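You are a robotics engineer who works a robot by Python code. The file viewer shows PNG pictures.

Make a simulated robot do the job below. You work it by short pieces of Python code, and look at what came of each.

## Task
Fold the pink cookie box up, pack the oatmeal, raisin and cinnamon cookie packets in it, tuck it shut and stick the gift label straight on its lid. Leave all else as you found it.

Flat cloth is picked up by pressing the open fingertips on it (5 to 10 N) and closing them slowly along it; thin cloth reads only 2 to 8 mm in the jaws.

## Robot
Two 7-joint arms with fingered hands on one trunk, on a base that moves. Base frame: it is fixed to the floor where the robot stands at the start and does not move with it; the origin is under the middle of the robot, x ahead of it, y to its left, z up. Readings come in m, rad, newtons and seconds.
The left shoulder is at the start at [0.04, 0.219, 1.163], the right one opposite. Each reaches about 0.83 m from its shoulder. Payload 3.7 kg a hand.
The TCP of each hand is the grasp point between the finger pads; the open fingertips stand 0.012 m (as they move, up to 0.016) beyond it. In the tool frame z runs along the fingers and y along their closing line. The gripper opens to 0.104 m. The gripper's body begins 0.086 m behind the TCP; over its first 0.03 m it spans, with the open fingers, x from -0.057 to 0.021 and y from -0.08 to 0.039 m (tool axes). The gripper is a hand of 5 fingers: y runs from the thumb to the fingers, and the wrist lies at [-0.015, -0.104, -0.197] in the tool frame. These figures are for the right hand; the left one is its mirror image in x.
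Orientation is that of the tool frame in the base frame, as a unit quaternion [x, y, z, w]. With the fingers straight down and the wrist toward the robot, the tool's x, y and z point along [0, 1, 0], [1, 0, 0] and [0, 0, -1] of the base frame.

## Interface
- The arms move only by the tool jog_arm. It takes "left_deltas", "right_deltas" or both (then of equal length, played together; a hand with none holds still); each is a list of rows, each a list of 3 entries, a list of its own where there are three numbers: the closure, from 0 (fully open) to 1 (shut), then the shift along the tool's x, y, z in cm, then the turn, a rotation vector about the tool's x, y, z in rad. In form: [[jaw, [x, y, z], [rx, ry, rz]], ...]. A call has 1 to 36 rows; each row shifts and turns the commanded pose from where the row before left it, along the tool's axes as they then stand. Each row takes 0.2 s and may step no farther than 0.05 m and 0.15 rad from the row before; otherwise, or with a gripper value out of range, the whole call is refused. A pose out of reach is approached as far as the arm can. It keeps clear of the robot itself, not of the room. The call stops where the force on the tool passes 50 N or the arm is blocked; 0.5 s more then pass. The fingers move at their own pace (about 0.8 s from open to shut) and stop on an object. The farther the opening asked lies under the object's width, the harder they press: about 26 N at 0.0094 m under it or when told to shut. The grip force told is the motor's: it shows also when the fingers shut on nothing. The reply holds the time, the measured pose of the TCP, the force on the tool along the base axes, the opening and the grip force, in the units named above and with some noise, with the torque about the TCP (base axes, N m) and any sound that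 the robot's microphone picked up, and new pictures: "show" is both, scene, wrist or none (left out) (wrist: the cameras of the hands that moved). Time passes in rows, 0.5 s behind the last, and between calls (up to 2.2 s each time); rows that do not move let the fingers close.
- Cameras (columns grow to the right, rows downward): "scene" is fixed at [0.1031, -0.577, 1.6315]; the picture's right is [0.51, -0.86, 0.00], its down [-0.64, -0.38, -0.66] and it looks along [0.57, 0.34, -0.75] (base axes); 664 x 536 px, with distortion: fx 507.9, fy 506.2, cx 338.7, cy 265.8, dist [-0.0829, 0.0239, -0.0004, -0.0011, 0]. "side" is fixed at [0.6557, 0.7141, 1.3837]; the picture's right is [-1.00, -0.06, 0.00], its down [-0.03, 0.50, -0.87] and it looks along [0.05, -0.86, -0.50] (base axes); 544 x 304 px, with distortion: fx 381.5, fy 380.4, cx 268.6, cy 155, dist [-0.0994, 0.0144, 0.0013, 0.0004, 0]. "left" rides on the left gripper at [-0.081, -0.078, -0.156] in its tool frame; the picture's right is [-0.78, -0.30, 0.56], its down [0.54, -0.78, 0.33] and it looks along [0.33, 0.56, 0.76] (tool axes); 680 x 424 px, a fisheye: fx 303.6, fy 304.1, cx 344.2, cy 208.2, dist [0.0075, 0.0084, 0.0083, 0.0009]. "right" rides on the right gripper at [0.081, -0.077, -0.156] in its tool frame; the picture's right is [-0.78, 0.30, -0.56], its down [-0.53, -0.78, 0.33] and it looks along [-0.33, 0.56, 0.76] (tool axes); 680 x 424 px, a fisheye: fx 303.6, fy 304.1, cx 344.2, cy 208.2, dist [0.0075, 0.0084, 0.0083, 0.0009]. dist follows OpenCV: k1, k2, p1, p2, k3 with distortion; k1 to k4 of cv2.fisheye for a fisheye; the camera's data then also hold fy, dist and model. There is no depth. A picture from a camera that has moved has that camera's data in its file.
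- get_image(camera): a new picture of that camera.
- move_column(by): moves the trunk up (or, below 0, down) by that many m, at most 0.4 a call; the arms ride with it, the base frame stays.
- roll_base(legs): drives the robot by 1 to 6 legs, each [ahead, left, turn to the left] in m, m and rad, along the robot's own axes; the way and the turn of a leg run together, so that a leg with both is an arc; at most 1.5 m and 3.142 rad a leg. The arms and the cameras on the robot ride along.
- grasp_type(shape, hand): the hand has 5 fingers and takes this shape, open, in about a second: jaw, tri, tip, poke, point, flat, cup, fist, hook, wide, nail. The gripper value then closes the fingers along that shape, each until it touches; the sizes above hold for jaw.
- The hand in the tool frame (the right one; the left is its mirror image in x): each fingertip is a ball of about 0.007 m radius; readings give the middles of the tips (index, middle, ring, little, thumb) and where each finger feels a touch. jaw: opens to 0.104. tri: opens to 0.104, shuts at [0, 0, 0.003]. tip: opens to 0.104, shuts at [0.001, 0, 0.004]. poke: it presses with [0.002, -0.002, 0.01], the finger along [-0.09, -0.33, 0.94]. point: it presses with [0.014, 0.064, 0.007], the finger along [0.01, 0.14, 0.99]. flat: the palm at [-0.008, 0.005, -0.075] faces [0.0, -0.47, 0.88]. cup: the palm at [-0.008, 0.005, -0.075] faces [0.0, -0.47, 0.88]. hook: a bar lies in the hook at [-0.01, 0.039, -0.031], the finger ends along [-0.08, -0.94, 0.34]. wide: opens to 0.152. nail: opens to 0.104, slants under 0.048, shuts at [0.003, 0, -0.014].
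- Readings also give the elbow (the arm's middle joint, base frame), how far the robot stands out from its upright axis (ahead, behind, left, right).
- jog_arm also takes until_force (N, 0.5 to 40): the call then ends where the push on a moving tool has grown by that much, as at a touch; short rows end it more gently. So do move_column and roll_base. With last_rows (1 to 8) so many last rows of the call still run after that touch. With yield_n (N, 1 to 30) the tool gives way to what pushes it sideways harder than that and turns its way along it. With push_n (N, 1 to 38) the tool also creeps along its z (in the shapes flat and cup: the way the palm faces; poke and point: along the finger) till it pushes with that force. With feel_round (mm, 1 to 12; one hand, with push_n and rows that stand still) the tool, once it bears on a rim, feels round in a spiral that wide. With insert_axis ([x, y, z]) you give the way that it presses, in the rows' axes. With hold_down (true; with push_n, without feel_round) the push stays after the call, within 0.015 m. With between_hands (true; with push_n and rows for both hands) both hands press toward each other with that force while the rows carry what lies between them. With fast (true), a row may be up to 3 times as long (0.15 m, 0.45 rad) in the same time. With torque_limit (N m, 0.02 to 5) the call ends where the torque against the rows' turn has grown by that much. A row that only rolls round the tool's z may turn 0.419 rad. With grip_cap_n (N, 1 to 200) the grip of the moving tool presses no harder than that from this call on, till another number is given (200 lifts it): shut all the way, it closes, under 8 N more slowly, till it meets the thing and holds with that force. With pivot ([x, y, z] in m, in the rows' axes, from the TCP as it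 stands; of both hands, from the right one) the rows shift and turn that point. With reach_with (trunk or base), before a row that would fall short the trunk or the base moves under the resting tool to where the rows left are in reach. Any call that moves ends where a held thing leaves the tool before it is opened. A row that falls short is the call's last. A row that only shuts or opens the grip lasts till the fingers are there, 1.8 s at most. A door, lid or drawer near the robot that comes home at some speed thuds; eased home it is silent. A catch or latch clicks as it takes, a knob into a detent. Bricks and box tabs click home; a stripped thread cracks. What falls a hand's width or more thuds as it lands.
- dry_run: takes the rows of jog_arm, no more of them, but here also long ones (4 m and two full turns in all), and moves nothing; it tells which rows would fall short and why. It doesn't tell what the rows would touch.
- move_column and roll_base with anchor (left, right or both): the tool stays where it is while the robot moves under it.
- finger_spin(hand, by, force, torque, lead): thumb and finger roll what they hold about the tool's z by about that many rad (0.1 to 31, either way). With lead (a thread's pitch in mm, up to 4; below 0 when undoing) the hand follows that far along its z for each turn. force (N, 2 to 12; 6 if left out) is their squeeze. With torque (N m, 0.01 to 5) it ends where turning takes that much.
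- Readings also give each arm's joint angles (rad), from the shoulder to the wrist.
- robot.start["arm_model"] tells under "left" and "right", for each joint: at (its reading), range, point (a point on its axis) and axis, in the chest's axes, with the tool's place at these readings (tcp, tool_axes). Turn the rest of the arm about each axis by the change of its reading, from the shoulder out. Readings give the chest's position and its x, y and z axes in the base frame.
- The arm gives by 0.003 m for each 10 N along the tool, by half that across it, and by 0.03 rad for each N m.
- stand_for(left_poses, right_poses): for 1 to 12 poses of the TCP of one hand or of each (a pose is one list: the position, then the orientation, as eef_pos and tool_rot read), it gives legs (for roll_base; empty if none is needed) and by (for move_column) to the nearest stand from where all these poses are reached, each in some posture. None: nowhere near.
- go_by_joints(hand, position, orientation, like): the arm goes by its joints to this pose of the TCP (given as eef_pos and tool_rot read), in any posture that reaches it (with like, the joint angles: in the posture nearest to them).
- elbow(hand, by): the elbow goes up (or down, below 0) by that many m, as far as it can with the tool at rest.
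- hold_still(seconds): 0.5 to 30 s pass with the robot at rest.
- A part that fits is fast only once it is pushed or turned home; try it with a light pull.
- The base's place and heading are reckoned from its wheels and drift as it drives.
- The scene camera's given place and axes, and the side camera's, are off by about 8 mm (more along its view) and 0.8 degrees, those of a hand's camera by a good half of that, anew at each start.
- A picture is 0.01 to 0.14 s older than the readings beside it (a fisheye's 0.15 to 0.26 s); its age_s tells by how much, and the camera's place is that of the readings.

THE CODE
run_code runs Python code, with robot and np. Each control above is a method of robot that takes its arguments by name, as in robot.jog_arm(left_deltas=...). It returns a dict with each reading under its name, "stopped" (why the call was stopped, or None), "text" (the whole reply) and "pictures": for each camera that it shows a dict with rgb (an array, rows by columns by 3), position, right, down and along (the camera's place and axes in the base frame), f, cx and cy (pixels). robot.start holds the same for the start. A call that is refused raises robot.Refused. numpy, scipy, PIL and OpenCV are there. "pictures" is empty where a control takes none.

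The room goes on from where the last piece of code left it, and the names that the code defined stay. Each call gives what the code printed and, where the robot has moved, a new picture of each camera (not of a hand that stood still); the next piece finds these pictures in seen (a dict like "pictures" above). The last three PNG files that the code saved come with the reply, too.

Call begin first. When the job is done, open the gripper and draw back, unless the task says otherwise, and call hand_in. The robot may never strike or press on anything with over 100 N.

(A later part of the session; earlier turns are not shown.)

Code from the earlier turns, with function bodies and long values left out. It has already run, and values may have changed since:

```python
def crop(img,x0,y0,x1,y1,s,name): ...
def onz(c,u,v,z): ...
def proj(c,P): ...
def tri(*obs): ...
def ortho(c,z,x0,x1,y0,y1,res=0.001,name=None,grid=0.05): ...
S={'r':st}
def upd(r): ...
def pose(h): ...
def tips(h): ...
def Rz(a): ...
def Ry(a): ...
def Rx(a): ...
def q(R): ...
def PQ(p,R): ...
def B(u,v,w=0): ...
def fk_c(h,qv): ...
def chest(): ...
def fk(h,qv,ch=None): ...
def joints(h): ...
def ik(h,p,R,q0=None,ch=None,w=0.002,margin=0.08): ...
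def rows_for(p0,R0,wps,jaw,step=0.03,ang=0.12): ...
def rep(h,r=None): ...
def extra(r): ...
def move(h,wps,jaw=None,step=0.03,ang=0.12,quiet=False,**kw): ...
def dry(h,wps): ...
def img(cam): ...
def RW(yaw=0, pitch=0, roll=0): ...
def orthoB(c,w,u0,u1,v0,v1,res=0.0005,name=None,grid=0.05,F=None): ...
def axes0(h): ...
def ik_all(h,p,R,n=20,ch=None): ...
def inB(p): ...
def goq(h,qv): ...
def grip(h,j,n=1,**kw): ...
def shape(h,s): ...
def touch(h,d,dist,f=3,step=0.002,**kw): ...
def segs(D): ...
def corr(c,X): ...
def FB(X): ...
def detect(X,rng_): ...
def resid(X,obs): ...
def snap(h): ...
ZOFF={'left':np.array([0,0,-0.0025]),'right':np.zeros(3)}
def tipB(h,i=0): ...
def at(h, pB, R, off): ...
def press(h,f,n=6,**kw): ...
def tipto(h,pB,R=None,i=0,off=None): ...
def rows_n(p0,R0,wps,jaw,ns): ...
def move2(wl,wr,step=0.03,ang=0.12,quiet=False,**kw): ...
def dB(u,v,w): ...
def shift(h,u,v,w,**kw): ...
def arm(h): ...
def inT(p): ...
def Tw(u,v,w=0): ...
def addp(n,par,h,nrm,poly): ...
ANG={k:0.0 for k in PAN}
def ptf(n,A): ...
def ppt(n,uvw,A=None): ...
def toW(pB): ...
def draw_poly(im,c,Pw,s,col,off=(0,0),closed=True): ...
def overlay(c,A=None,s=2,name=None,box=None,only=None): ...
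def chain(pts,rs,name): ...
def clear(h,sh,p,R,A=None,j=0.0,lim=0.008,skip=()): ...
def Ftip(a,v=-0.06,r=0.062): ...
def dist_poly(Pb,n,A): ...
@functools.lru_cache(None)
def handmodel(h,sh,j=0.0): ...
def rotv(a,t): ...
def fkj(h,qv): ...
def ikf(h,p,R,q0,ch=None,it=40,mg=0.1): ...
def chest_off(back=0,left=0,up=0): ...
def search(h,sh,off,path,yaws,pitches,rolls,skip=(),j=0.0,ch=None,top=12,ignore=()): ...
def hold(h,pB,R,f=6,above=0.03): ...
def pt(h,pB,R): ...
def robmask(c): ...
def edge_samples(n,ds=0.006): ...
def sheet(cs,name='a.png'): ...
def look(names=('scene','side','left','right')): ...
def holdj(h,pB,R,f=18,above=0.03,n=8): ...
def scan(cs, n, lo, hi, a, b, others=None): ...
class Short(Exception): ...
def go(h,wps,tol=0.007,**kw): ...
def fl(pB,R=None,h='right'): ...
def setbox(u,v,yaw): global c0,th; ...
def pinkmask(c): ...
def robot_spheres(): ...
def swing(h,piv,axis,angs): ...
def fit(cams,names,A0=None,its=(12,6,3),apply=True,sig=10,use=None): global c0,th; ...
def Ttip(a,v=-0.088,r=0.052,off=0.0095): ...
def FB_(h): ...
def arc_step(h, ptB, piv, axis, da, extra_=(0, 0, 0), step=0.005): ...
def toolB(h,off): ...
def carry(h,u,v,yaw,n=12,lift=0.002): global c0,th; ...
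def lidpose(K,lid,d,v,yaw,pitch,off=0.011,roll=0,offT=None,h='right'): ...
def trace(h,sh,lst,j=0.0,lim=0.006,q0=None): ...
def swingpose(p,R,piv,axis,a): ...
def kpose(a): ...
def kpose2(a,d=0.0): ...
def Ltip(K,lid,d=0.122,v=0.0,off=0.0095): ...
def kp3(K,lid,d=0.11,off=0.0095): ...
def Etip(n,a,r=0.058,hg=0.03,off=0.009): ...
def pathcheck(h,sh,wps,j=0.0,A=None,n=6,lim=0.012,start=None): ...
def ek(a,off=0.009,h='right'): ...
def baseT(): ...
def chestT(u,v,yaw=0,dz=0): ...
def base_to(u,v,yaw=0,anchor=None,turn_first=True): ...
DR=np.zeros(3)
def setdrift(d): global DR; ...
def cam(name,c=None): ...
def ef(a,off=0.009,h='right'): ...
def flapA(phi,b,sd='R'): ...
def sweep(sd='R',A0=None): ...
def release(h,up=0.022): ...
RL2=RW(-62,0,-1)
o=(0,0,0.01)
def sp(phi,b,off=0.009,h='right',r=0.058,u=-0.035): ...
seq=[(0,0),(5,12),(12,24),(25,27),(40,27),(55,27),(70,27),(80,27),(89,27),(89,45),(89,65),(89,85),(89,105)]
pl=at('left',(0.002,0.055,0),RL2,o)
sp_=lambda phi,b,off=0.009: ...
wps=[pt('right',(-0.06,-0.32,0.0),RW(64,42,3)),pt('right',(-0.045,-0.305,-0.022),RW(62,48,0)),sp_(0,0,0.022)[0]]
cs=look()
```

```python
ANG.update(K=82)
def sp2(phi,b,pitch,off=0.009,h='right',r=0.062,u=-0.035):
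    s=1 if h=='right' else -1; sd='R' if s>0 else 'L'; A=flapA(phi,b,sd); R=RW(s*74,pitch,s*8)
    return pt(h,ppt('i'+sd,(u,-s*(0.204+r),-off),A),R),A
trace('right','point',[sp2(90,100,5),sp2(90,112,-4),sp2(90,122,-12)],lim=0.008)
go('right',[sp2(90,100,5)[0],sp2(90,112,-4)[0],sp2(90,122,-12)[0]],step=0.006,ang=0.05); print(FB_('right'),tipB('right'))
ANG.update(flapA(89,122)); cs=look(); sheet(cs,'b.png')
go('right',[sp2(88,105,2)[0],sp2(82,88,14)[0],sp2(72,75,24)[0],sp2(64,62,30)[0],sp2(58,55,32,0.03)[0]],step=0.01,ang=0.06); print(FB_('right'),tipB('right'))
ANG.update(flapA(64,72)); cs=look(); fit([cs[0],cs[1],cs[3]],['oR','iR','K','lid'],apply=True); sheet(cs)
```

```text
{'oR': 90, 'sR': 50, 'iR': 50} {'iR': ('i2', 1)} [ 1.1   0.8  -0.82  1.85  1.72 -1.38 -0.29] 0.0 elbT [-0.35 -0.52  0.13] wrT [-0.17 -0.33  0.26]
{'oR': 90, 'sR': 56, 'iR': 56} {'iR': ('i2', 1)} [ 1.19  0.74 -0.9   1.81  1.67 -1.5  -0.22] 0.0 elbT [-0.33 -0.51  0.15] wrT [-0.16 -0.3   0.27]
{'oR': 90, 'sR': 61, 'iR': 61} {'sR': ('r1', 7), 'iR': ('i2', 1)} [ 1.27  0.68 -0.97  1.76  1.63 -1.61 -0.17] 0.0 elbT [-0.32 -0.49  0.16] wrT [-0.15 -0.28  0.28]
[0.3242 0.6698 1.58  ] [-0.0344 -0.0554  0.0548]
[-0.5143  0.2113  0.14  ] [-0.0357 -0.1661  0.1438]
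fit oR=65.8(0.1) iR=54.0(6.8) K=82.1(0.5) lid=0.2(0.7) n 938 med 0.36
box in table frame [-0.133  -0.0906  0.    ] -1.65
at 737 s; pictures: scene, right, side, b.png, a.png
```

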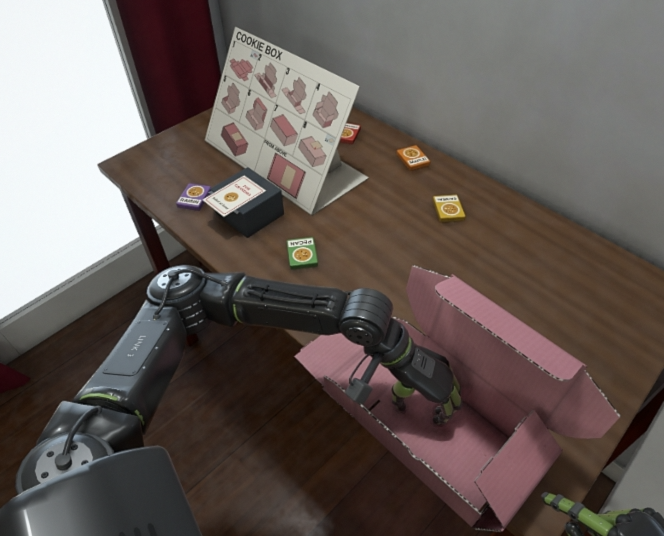

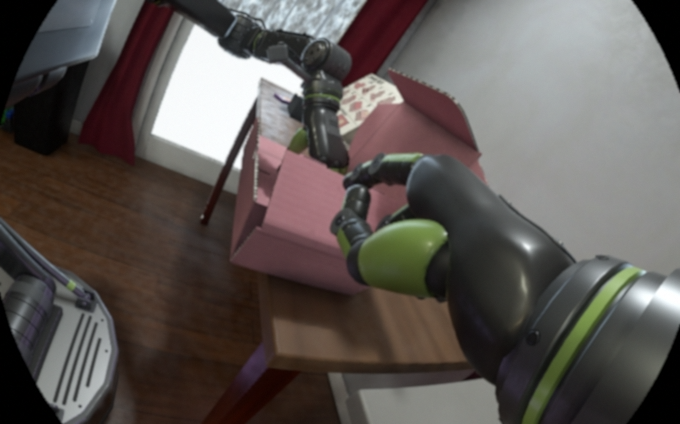

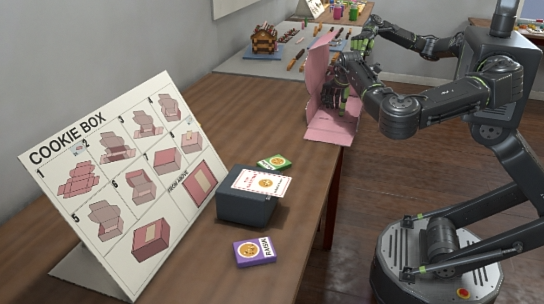

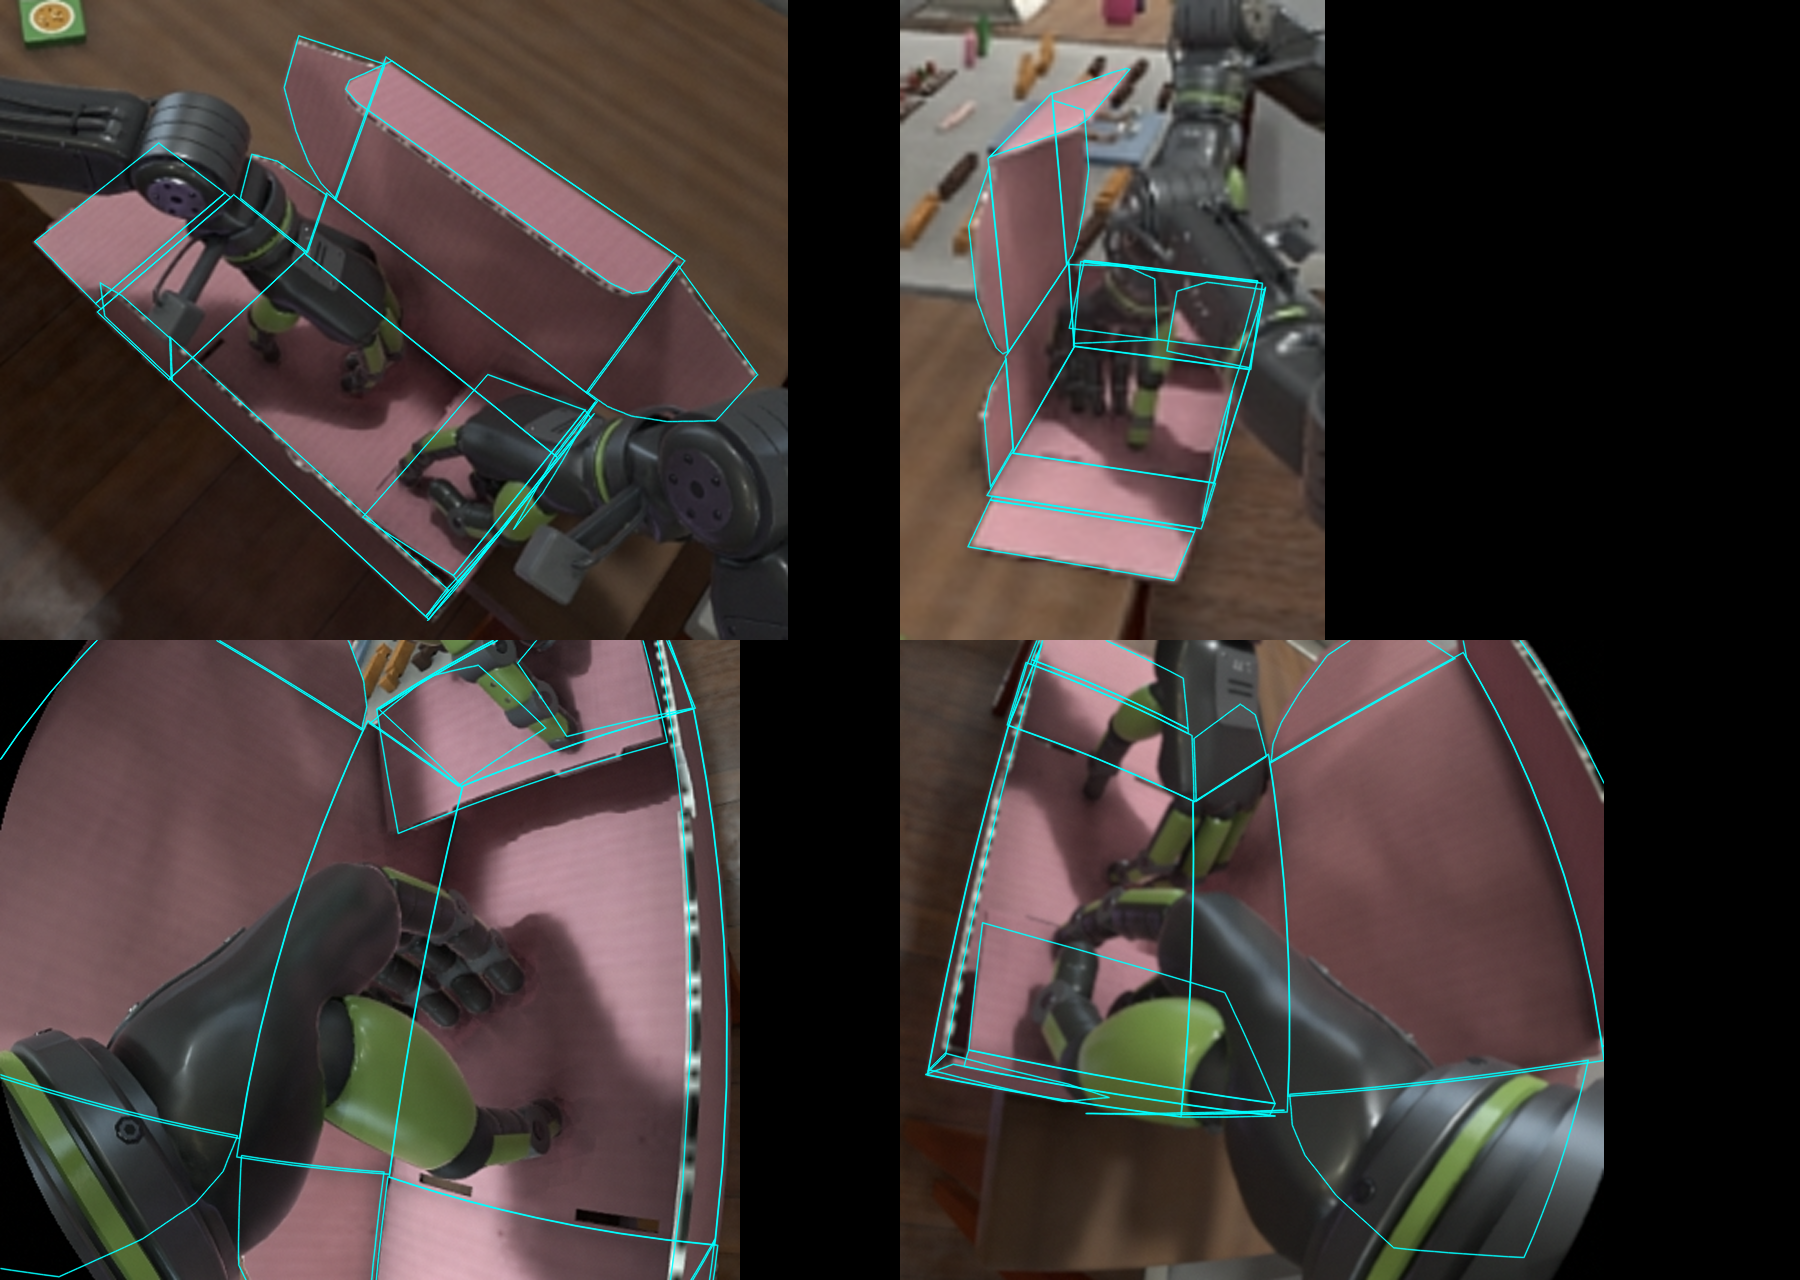

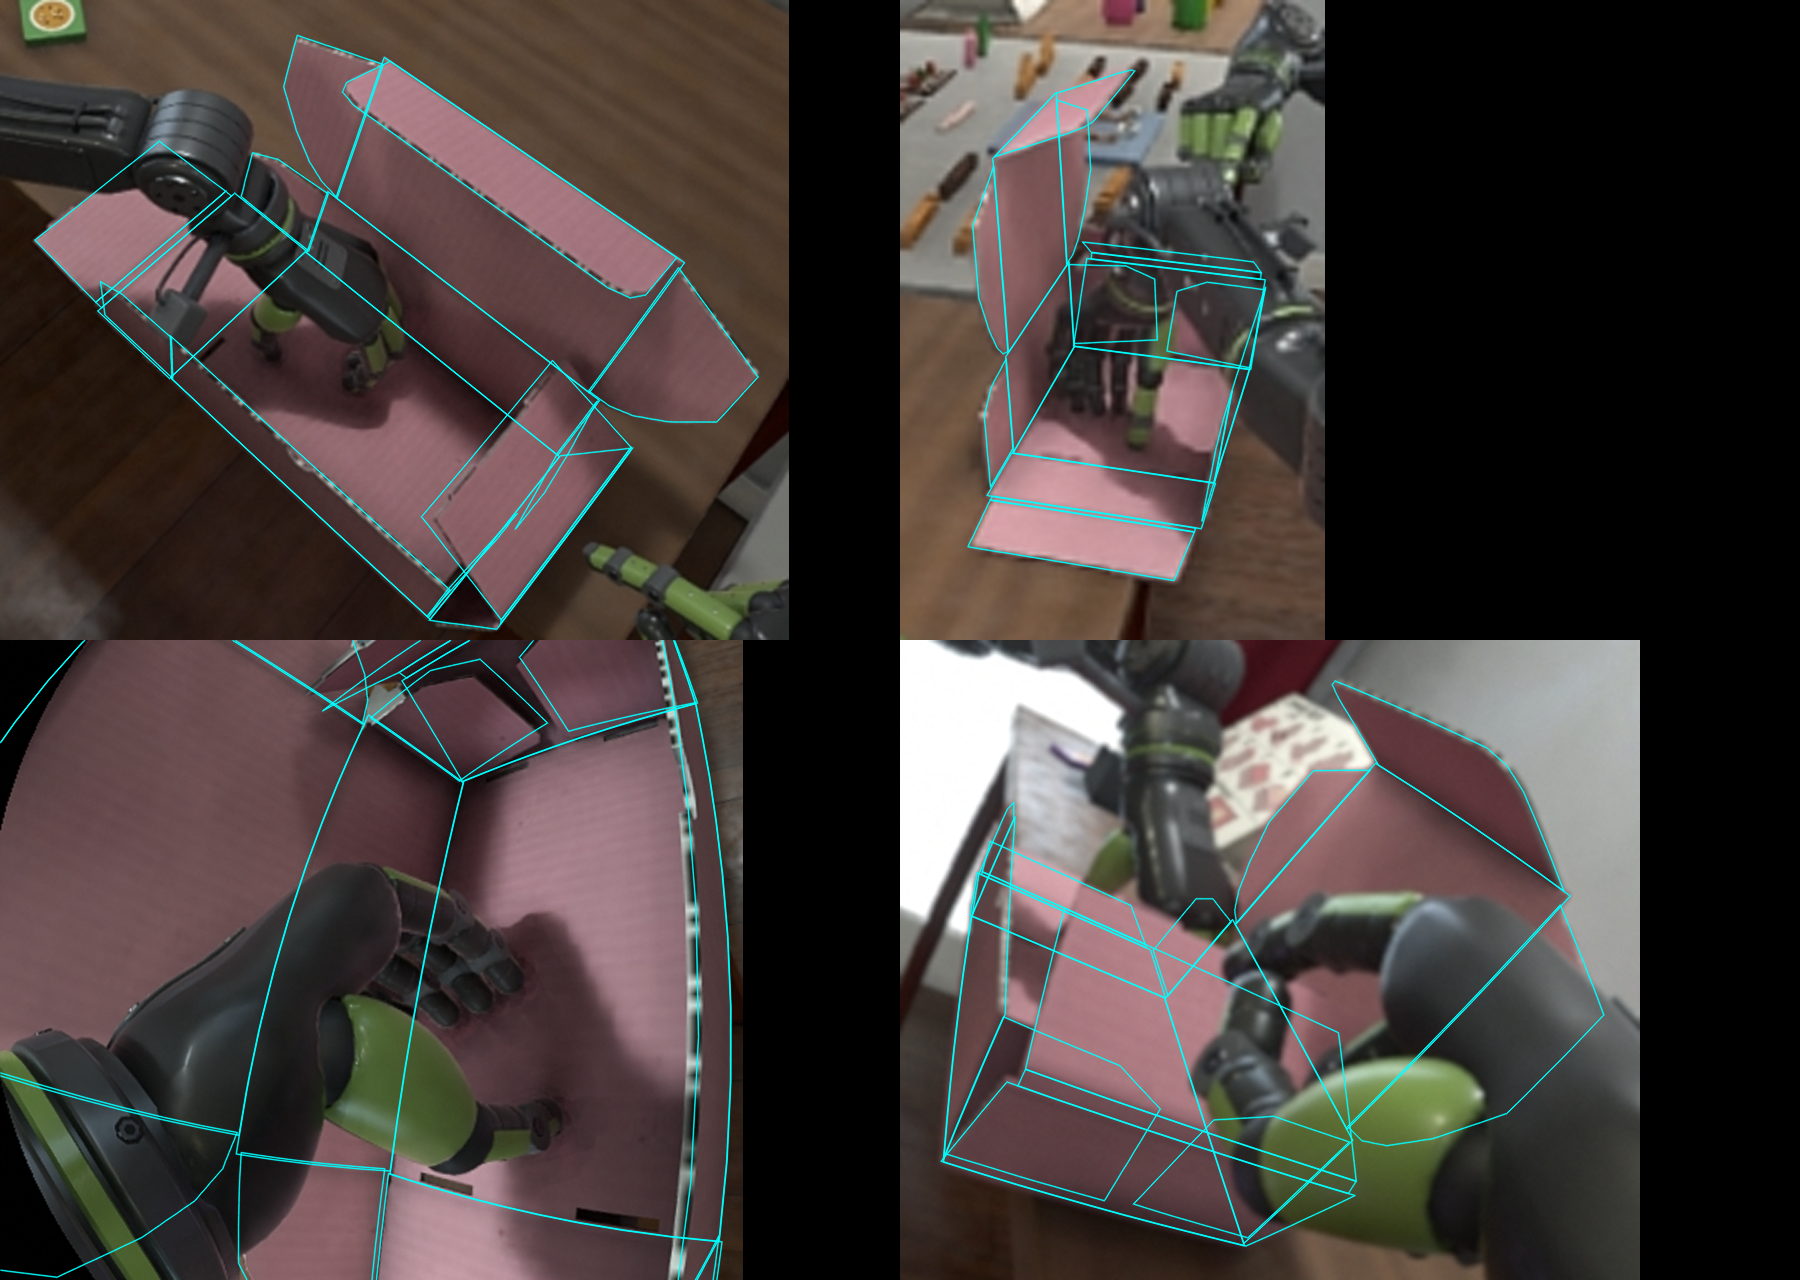

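```python
ANG.update(oR=65.8,sR=40,iR=42,eKR=88,eFR=88)
def rollpose(phi,b,ri,dt=None,pitch=None,j=None,h='right',u=-0.008,off=0.009,offt=0.0102,yaw=90):
    s=1 if h=='right' else -1; sd='R' if s>0 else 'L'; A=flapA(phi,b,sd)
    Pf=ppt('i'+sd,(u,-s*(0.204+ri),-off),A)
    if dt is not None:
        Pt=ppt('o'+sd,(u,-s*(0.1975-dt),-offt),A); ch=Pf-Pt; pitch=np.degrees(np.arctan2(ch[2],s*ch[1])); j=1-(np.linalg.norm(ch)/2-0.007)/0.052
    j=float(np.clip(j,0,1)); y=0.007+0.052*(1-j); R=RW(s*yaw,pitch,0)
    return (at(h,Pf,R,(0,y,0.0035)),R,j),A,pitch
def rtrace(h,lst,lim=0.006):
    qq=joints(h)
    for (p,R,j),A,pi in lst:
        qq,e=ikf(h,p,R,qq); sd='R' if h=='right' else 'L'
        print((round(A['o'+sd]),round(A['s'+sd]+A['i'+sd])),'pitch %.0f j %.2f'%(pi,j),inB(p).round(3),clear(h,'jaw',p,R,A,round(j,2),lim=lim),qq.round(2),round(e,3))
RP=[rollpose(66,82,0.055,pitch=32,j=0.1,off=0.03),rollpose(66,82,0.055,pitch=32,j=0.1),rollpose(78,86,0.056,pitch=28,j=0.15),rollpose(90,92,0.056,pitch=24,j=0.25),
    rollpose(90,105,0.055,pitch=18,j=0.35),rollpose(90,118,0.054,0.031),rollpose(90,130,0.052,0.035),rollpose(90,142,0.05,0.039),rollpose(90,154,0.048,0.043),rollpose(90,165,0.046,0.045),rollpose(90,175,0.046,0.046)]
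rtrace('right',RP)
p,R=pose('right'); print(clear('right','jaw',p,R,lim=0.03))
w0=pt('right',(-0.03,-0.2,0.16),RW(80,32,4)); print(clear('right','jaw',*w0,lim=0.03))
pathcheck('right','jaw',[RP[0][0]],j=0.1,start=w0)
r=dry('right',[w0]+[a[0] for a in RP])
```

```text
(66, 82) pitch 32 j 0.10 [-0.006 -0.166  0.107] {} [ 0.88  0.86 -0.53  1.6   2.15 -1.38 -0.98] 0.0
(66, 82) pitch 32 j 0.10 [-0.006 -0.155  0.089] {'iR': ('i2', 1)} [ 0.85  0.84 -0.54  1.61  2.13 -1.34 -1.  ] 0.0
(78, 86) pitch 28 j 0.15 [-0.006 -0.128  0.085] {'iR': ('i2', 1)} [ 0.91  0.8  -0.61  1.65  2.04 -1.31 -0.91] 0.0
(90, 92) pitch 24 j 0.25 [-0.006 -0.102  0.074] {'iR': ('i2', 1)} [ 0.95  0.75 -0.69  1.68  1.94 -1.29 -0.84] 0.0
(90, 105) pitch 18 j 0.35 [-0.006 -0.099  0.067] {'iR': ('i2', 1)} [ 1.01  0.73 -0.75  1.69  1.87 -1.32 -0.77] 0.0
(90, 118) pitch 14 j 0.46 [-0.006 -0.097  0.059] {'eFR': ('t2', 2), 'oR': ('t2', 2), 'iR': ('i2', 1)} [ 1.04  0.72 -0.79  1.69  1.81 -1.34 -0.74] 0.0
(90, 130) pitch 10 j 0.53 [-0.006 -0.099  0.052] {'eFR': ('t2', 2), 'oR': ('t2', 2), 'iR': ('l2', -1)} [ 1.07  0.71 -0.82  1.69  1.77 -1.37 -0.71] 0.0
(90, 142) pitch 8 j 0.61 [-0.006 -0.103  0.046] {'eFR': ('t2', 2), 'oR': ('t2', 2), 'iR': ('l2', -4)} [ 1.09  0.71 -0.85  1.69  1.75 -1.39 -0.7 ] 0.0
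(90, 154) pitch 7 j 0.69 [-0.006 -0.107  0.041] {'eFR': ('t2', 2), 'oR': ('t2', 2), 'iR': ('l2', -7)} [ 1.08  0.71 -0.85  1.69  1.74 -1.4  -0.7 ] 0.0
(90, 165) pitch 6 j 0.77 [-0.006 -0.111  0.038] {'eFR': ('t2', 2), 'oR': ('t2', 2), 'iR': ('l2', -6)} [ 1.08  0.72 -0.86  1.69  1.73 -1.4  -0.71] 0.0
(90, 175) pitch 2 j 0.85 [-0.006 -0.115  0.036] {'eFR': ('t2', 2), 'eKR': ('l2', -1), 'oR': ('l2', 0), 'iR': ('l2', -7)} [ 1.11  0.71 -0.88  1.69  1.7  -1.44 -0.68] 0.0
{}
{}
 seg 0 {} ik 0.0001 [ 0.88  0.86 -0.53  1.6   2.15 -1.38 -0.98]
every row is in reach
right fingertips at the last pose, as now bent (base frame): [[0.433, -0.595, 0.884], [0.435, -0.669, 0.938], [0.45, -0.677, 0.944], [0.461, -0.68, 0.948], [0.419, -0.624, 0.909]]
at 737 s; pictures: scene, side
```

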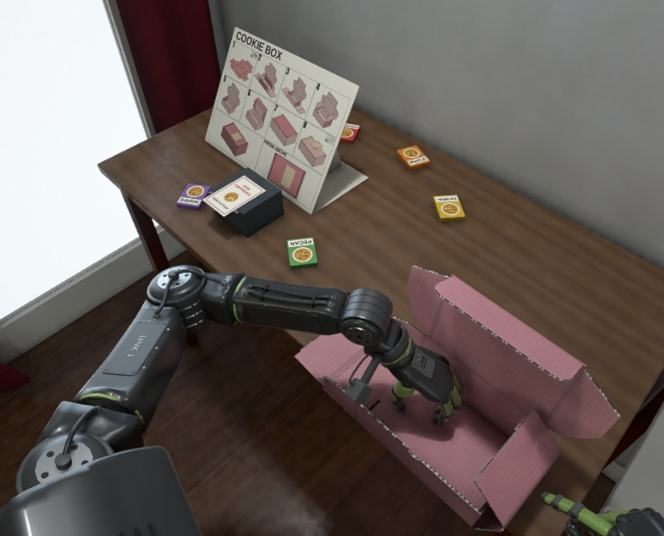

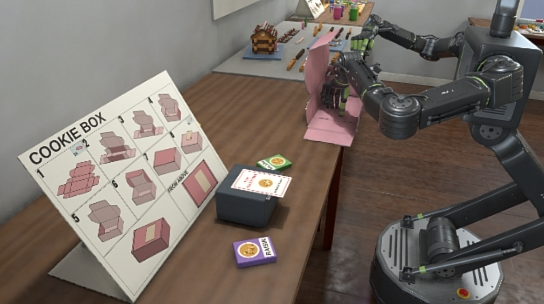

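```python
go('right',[w0],step=0.02,ang=0.1)
shape('right','jaw')
go('right',[RP[0][0]],step=0.012,ang=0.08)
go('right',[a[0] for a in RP[1:5]],step=0.007,ang=0.05); print(FB_('right'),S['r'].get('right_touch'),S['r']['right_fingertips'])
def rp(b,h='right',**k): return rollpose(90,b,float(np.interp(b,[118,142,165],[0.054,0.05,0.046])),float(np.interp(b,[118,142,165,175],[0.031,0.039,0.045,0.046])),h=h,**k)
go('right',[rp(b)[0] for b in (118,126,134,142)],step=0.004,ang=0.04); print(FB_('right'),S['r'].get('right_touch'),S['r']['right_fingertips'],S['r']['right_gripper_force'])
ANG.update(flapA(90,142)); cs=look(); sheet(cs)
```

```text
[-0.0021  0.1965  0.89  ] [None, [-0.0103, 0.0409, 0.0118], None, None, None] [[0.0059, 0.0407, 0.0044], [-0.0107, 0.0411, 0.004], [-0.0267, 0.042, 0.0009], [-0.0415, 0.0403, -0.0122], [0.0001, -0.0425, 0.0034]]
[-0.0739 -0.3729  2.4   ] [[0.0067, 0.0224, 0.007], [-0.013, 0.0243, 0.0098], None, None, [0.0001, -0.0197, 0.0037]] [[0.0053, 0.0271, 0.004], [-0.011, 0.0272, 0.0034], [-0.0265, 0.0268, -0.0002], [-0.0416, 0.0229, -0.0122], [0.0003, -0.0272, 0.0031]] 0.8
at 749 s; pictures: scene, right, side, a.png
```

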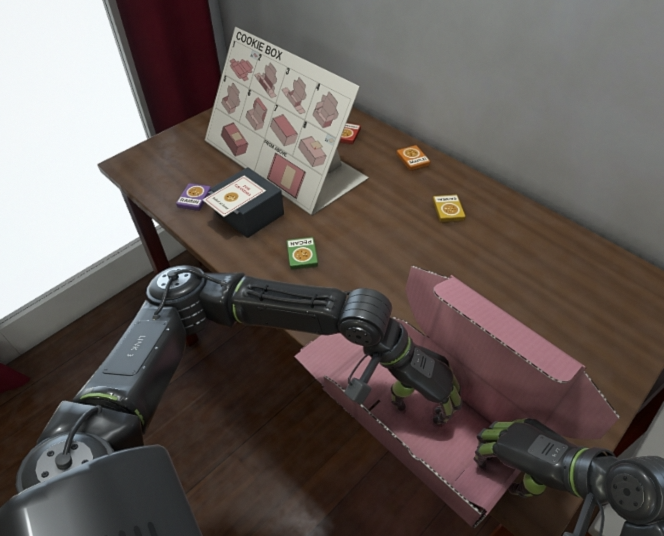

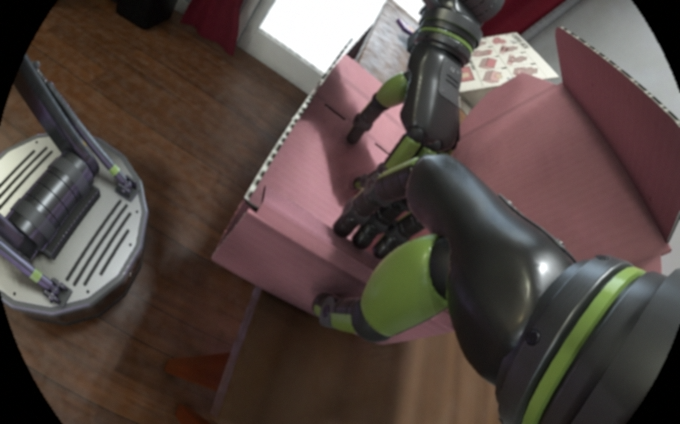

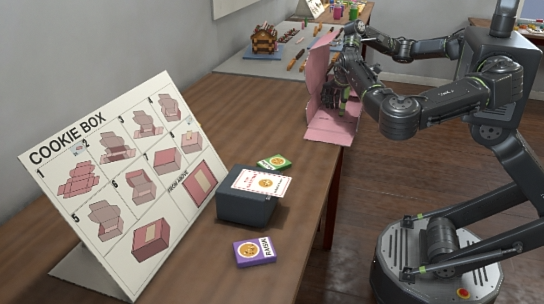

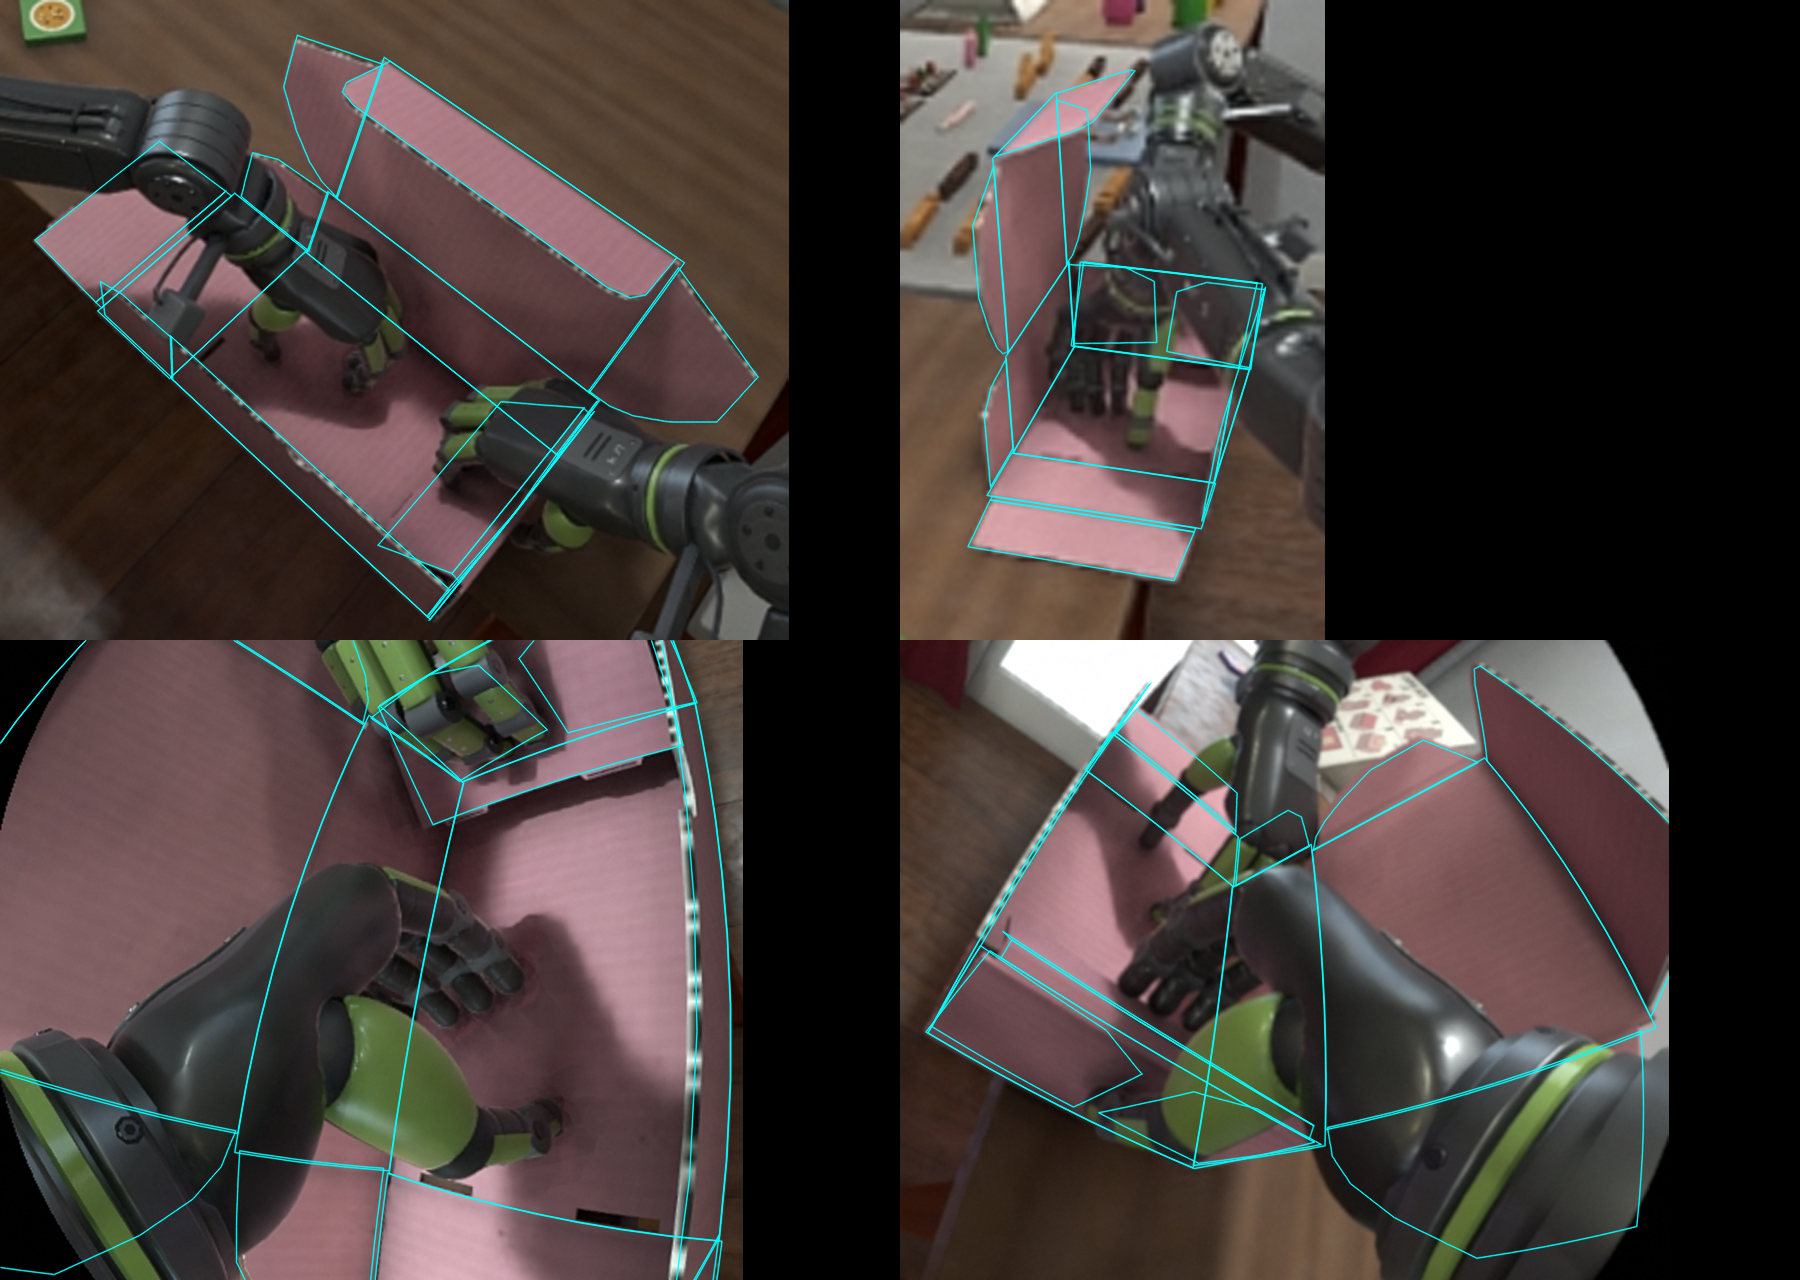

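```python
def sh_(w,dv): return (w[0]+dB(0,dv,0),w[1],w[2])
go('right',[sh_(rp(b)[0],0.0025) for b in (149,156,163,170)],step=0.004,ang=0.04); print(FB_('right'),S['r'].get('right_touch'),S['r']['right_finger_gap'],S['r']['right_gripper_force'])
ANG.update(flapA(90,170)); cs=look(); sheet(cs,'b.png')
w=sh_(rp(176)[0],0.0015)
r=go('right',[w],step=0.003,ang=0.04); extra(r)
r=grip('right',1.0,n=3); extra(r); rep('right'); print(r['right_fingertips'])
ANG.update(flapA(90,180)); cs=look(); sheet(cs)
```

```text
[0.5894 3.4803 6.79  ] [[0.0052, 0.0192, 0.0057], [-0.012, 0.02, 0.0071], [-0.0264, 0.0185, 0.0018], None, [0.0005, -0.0134, 0.0015]] 0.0319 17.7
   > left_still pressing with: 20
   > left_touch: [-, [0.0116, 0.0299, 0.012], -, -, [-0.0043, -0.0352, 0.0118]]
   > right_touch: [[0.0063, 0.0183, 0.0055], [-0.0123, 0.0197, 0.0096], [-0.0275, 0.0175, 0.0024], -, [0.001, -0.0121, 0.0007]]
   > right joints allow a turn about the tool's z of: [3.316, -2.443]
   > left_mean force: [0.0, -1.16, 19.02]
   > left_still pressing with: 20
   > left_touch: [-, [0.0113, 0.0301, 0.0117], -, -, [-0.0042, -0.0349, 0.0115]]
   > right_mean force: [2.56, 7.2, 10.21]
   > right_touch: [[0.0061, 0.0179, 0.0052], [-0.0116, 0.0209, 0.009], [-0.0277, 0.0167, 0.0019], -, [0.0013, -0.0114, 0.0013]]
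   > right joints allow a turn about the tool's z of: [3.316, -2.443]
right p [ 0.4302 -0.6538  0.8849] F [3.0, 7.3, 9.6] M [0.24, -0.12, 0.11] gap 0.0283 gf 26.2 stop None
[[0.0061, 0.0219, 0.0032], [-0.0108, 0.0232, 0.0026], [-0.0277, 0.0209, 0.0004], [-0.042, 0.0183, -0.0119], [0.0011, -0.0153, 0.0012]]
at 754 s; pictures: scene, right, side, b.png, a.png
```

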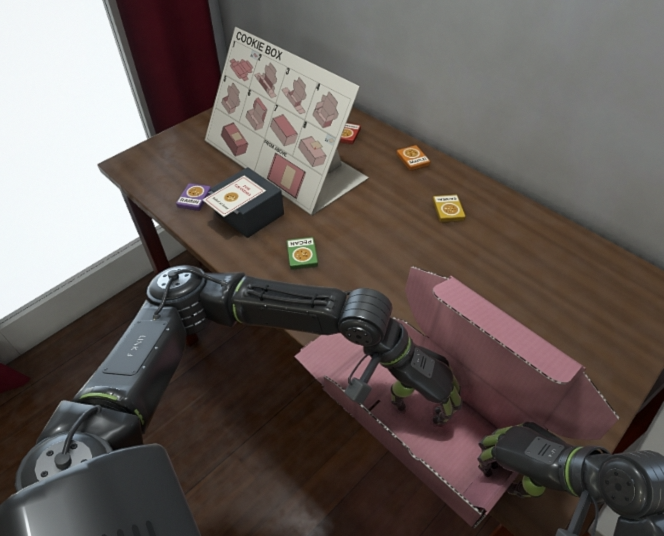

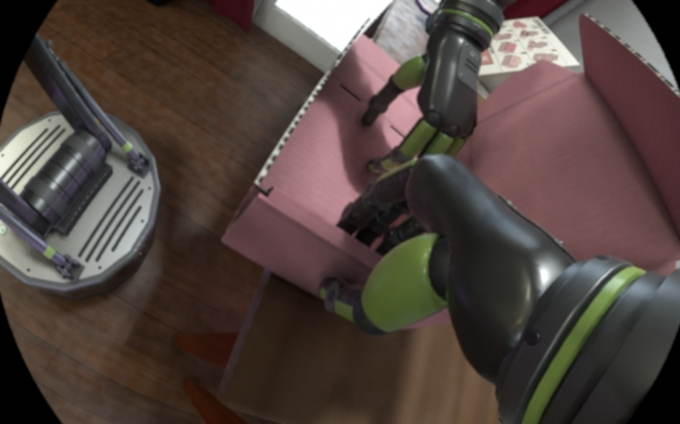

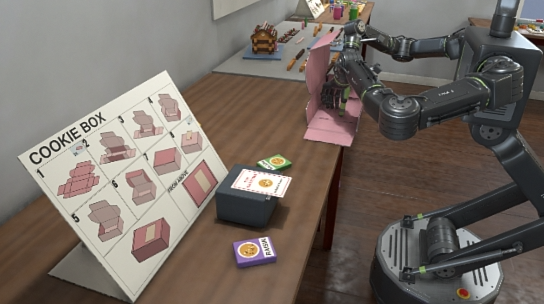

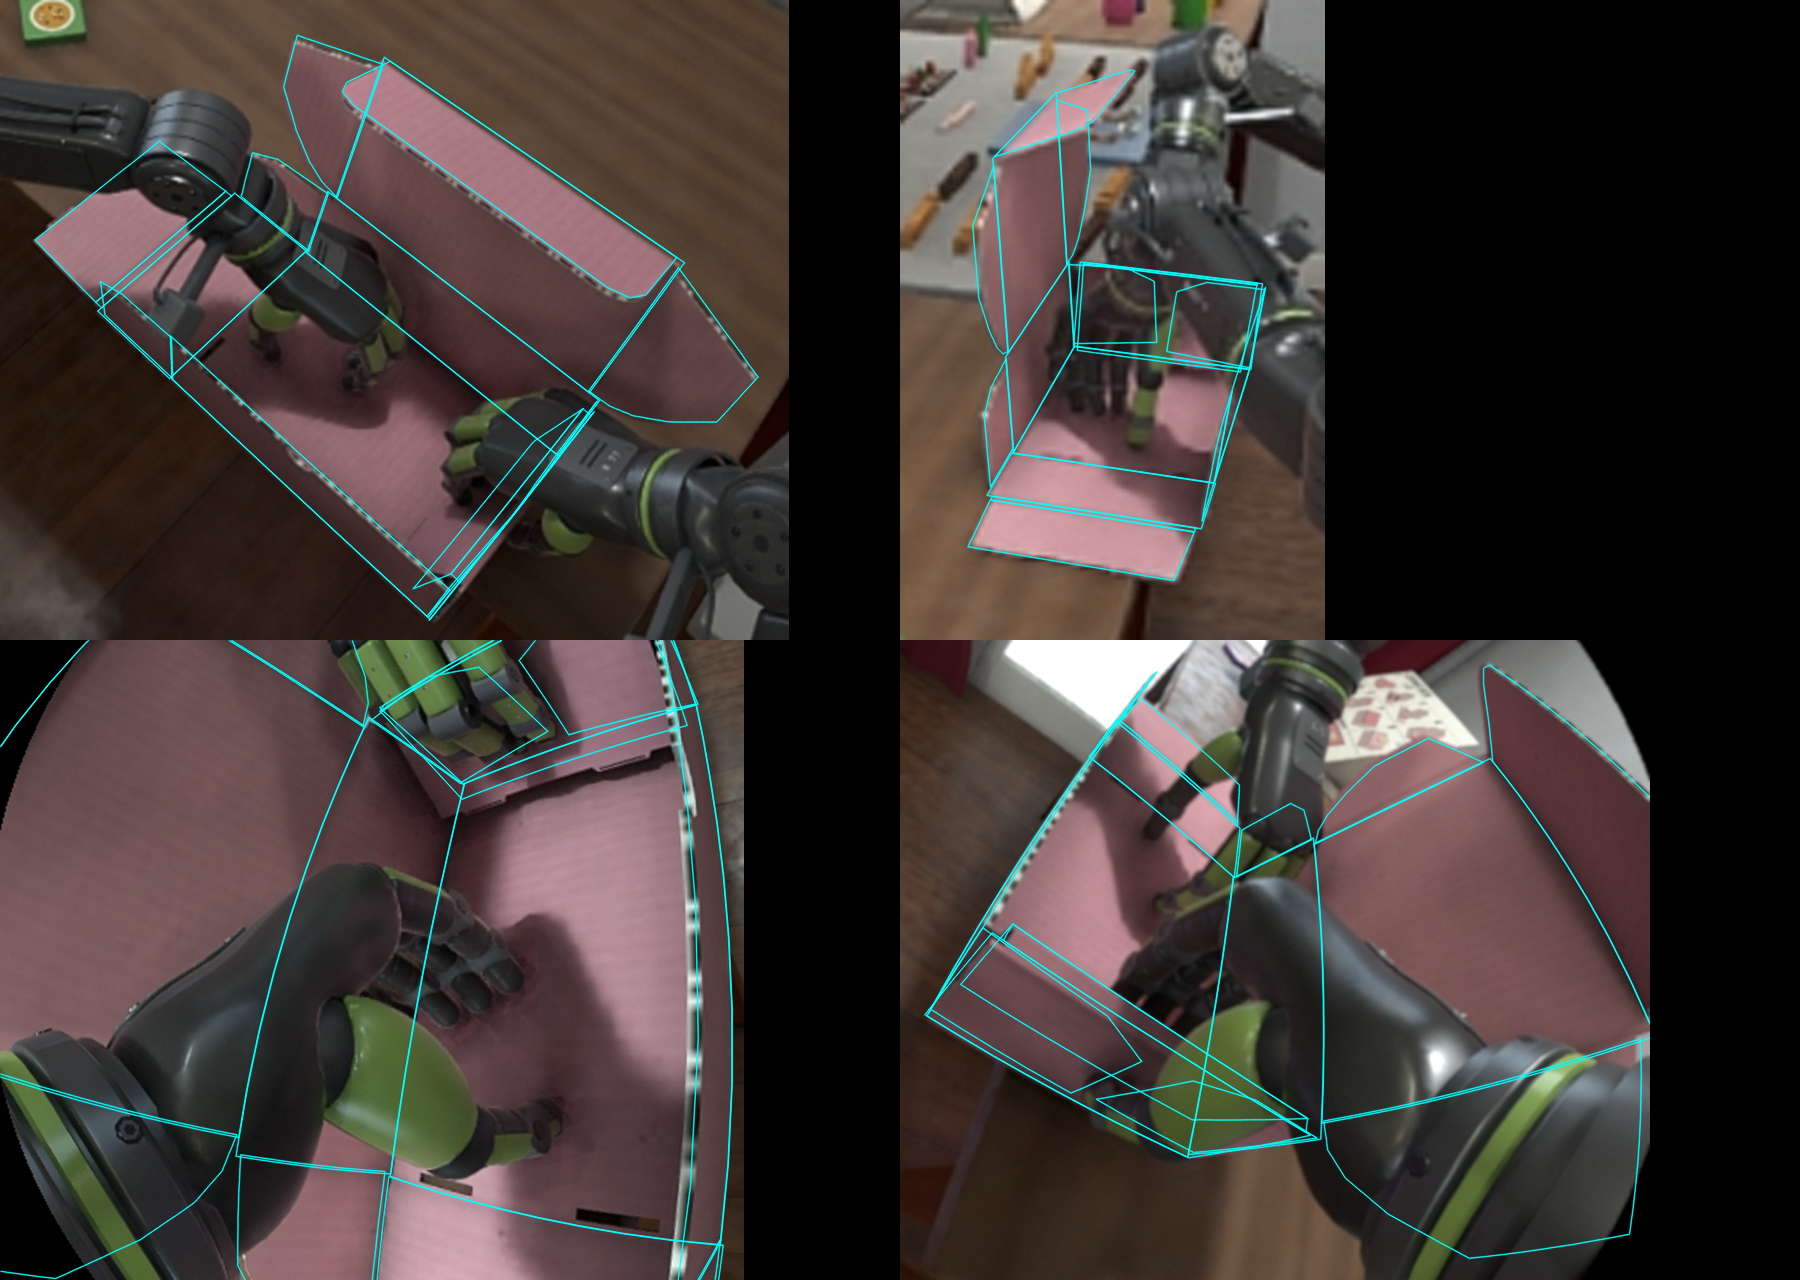

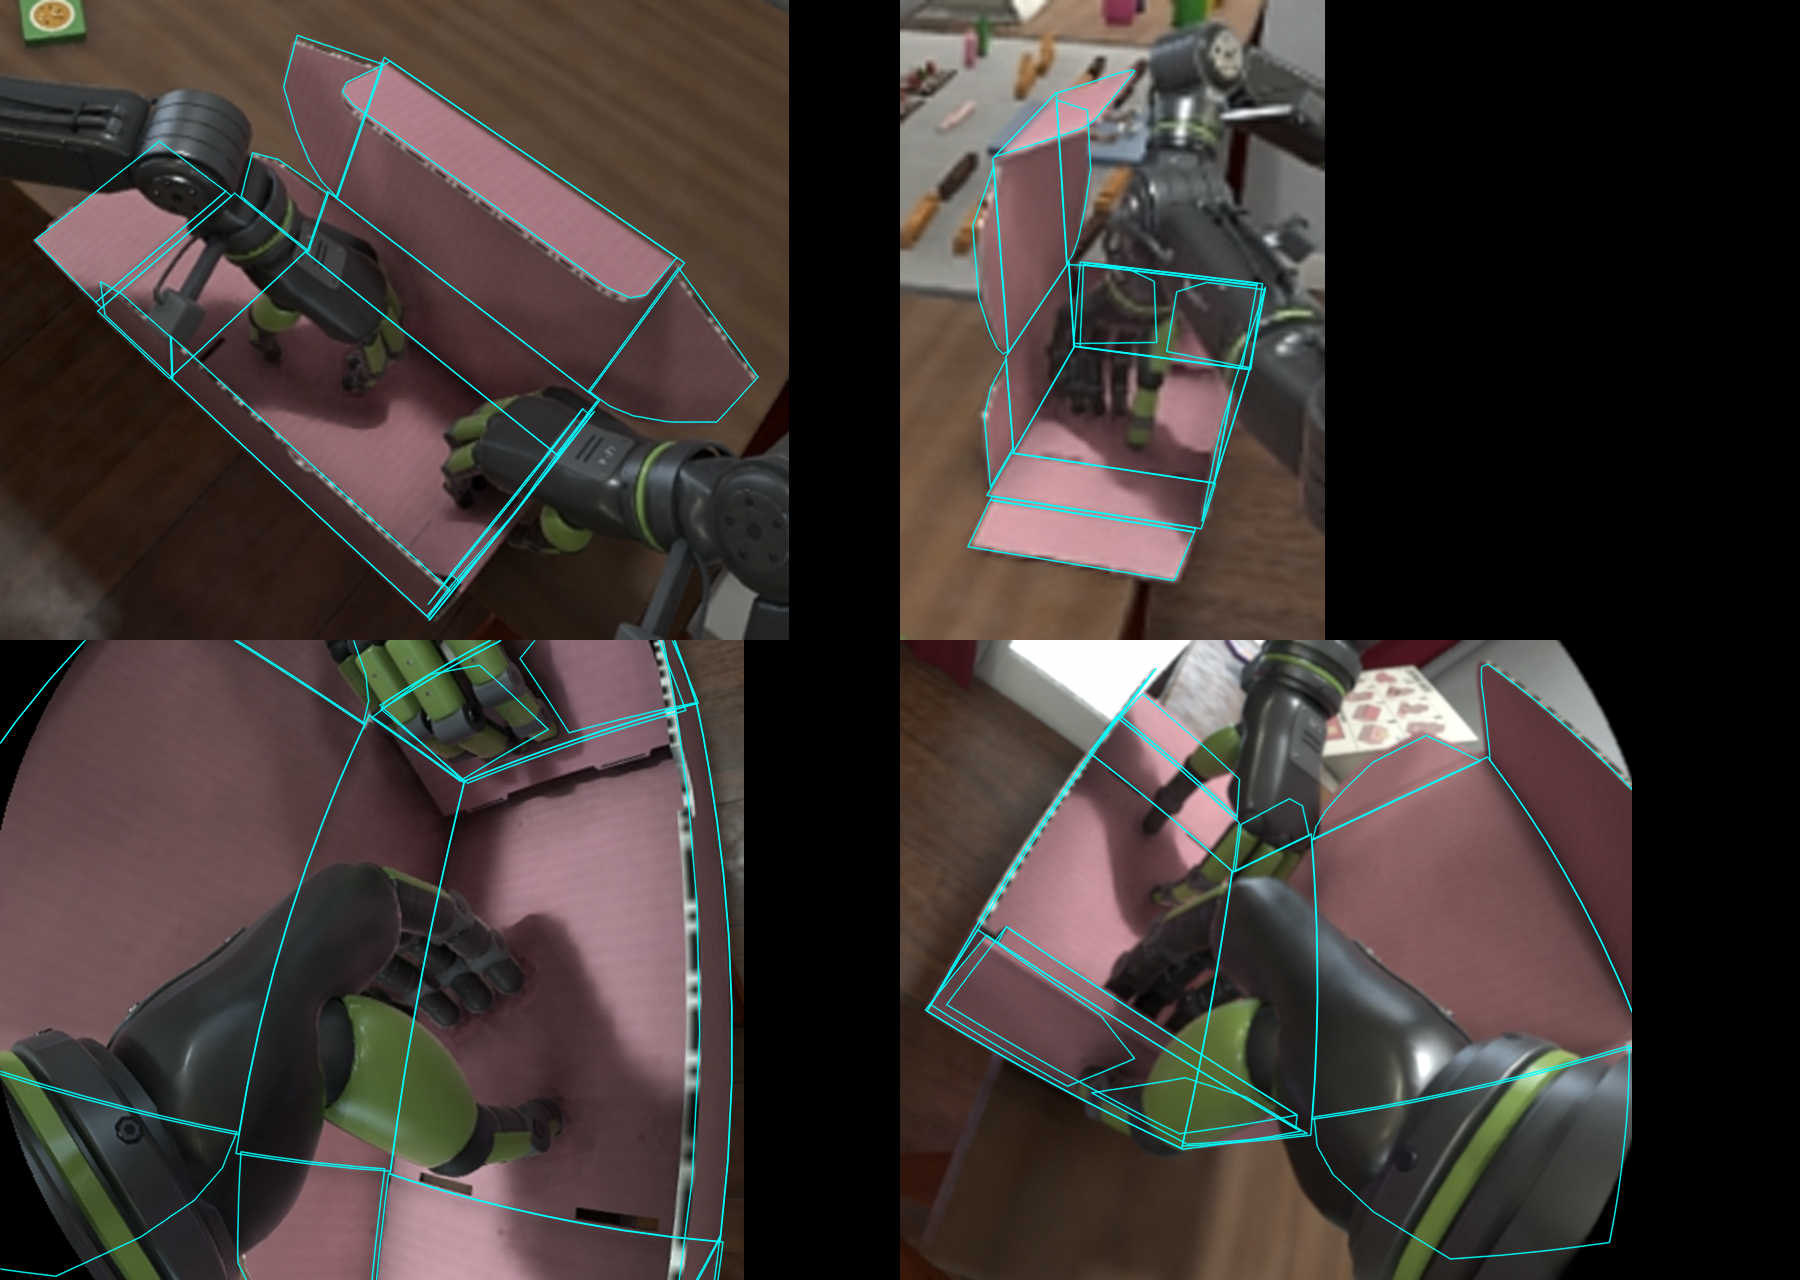

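```python
crop(cs[2]['rgb'],250,0,490,130,6,'a.png')
crop(cs[3]['rgb'],200,140,400,320,6,'b.png')
crop(cs[0]['rgb'],430,430,570,536,7,'c.png')
print([tipB('right',i).round(4) for i in range(5)])
p,R=pose('right')
for t in S['r']['right_touch']:
    if t: print(inB(p+R@np.array(t)-ZOFF['right']).round(4))
```

```text
[array([-0.0127, -0.0881,  0.0372]), array([ 0.0036, -0.0867,  0.0377]), array([ 0.02  , -0.0888,  0.0404]), array([ 0.0348, -0.0921,  0.0521]), array([-0.0063, -0.1267,  0.0365])]
[-0.0123 -0.0916  0.0346]
[ 0.0058 -0.0893  0.0312]
[ 0.02   -0.0933  0.0378]
[-0.0066 -0.1205  0.0376]
at 754 s; pictures: a.png, b.png, c.png
```

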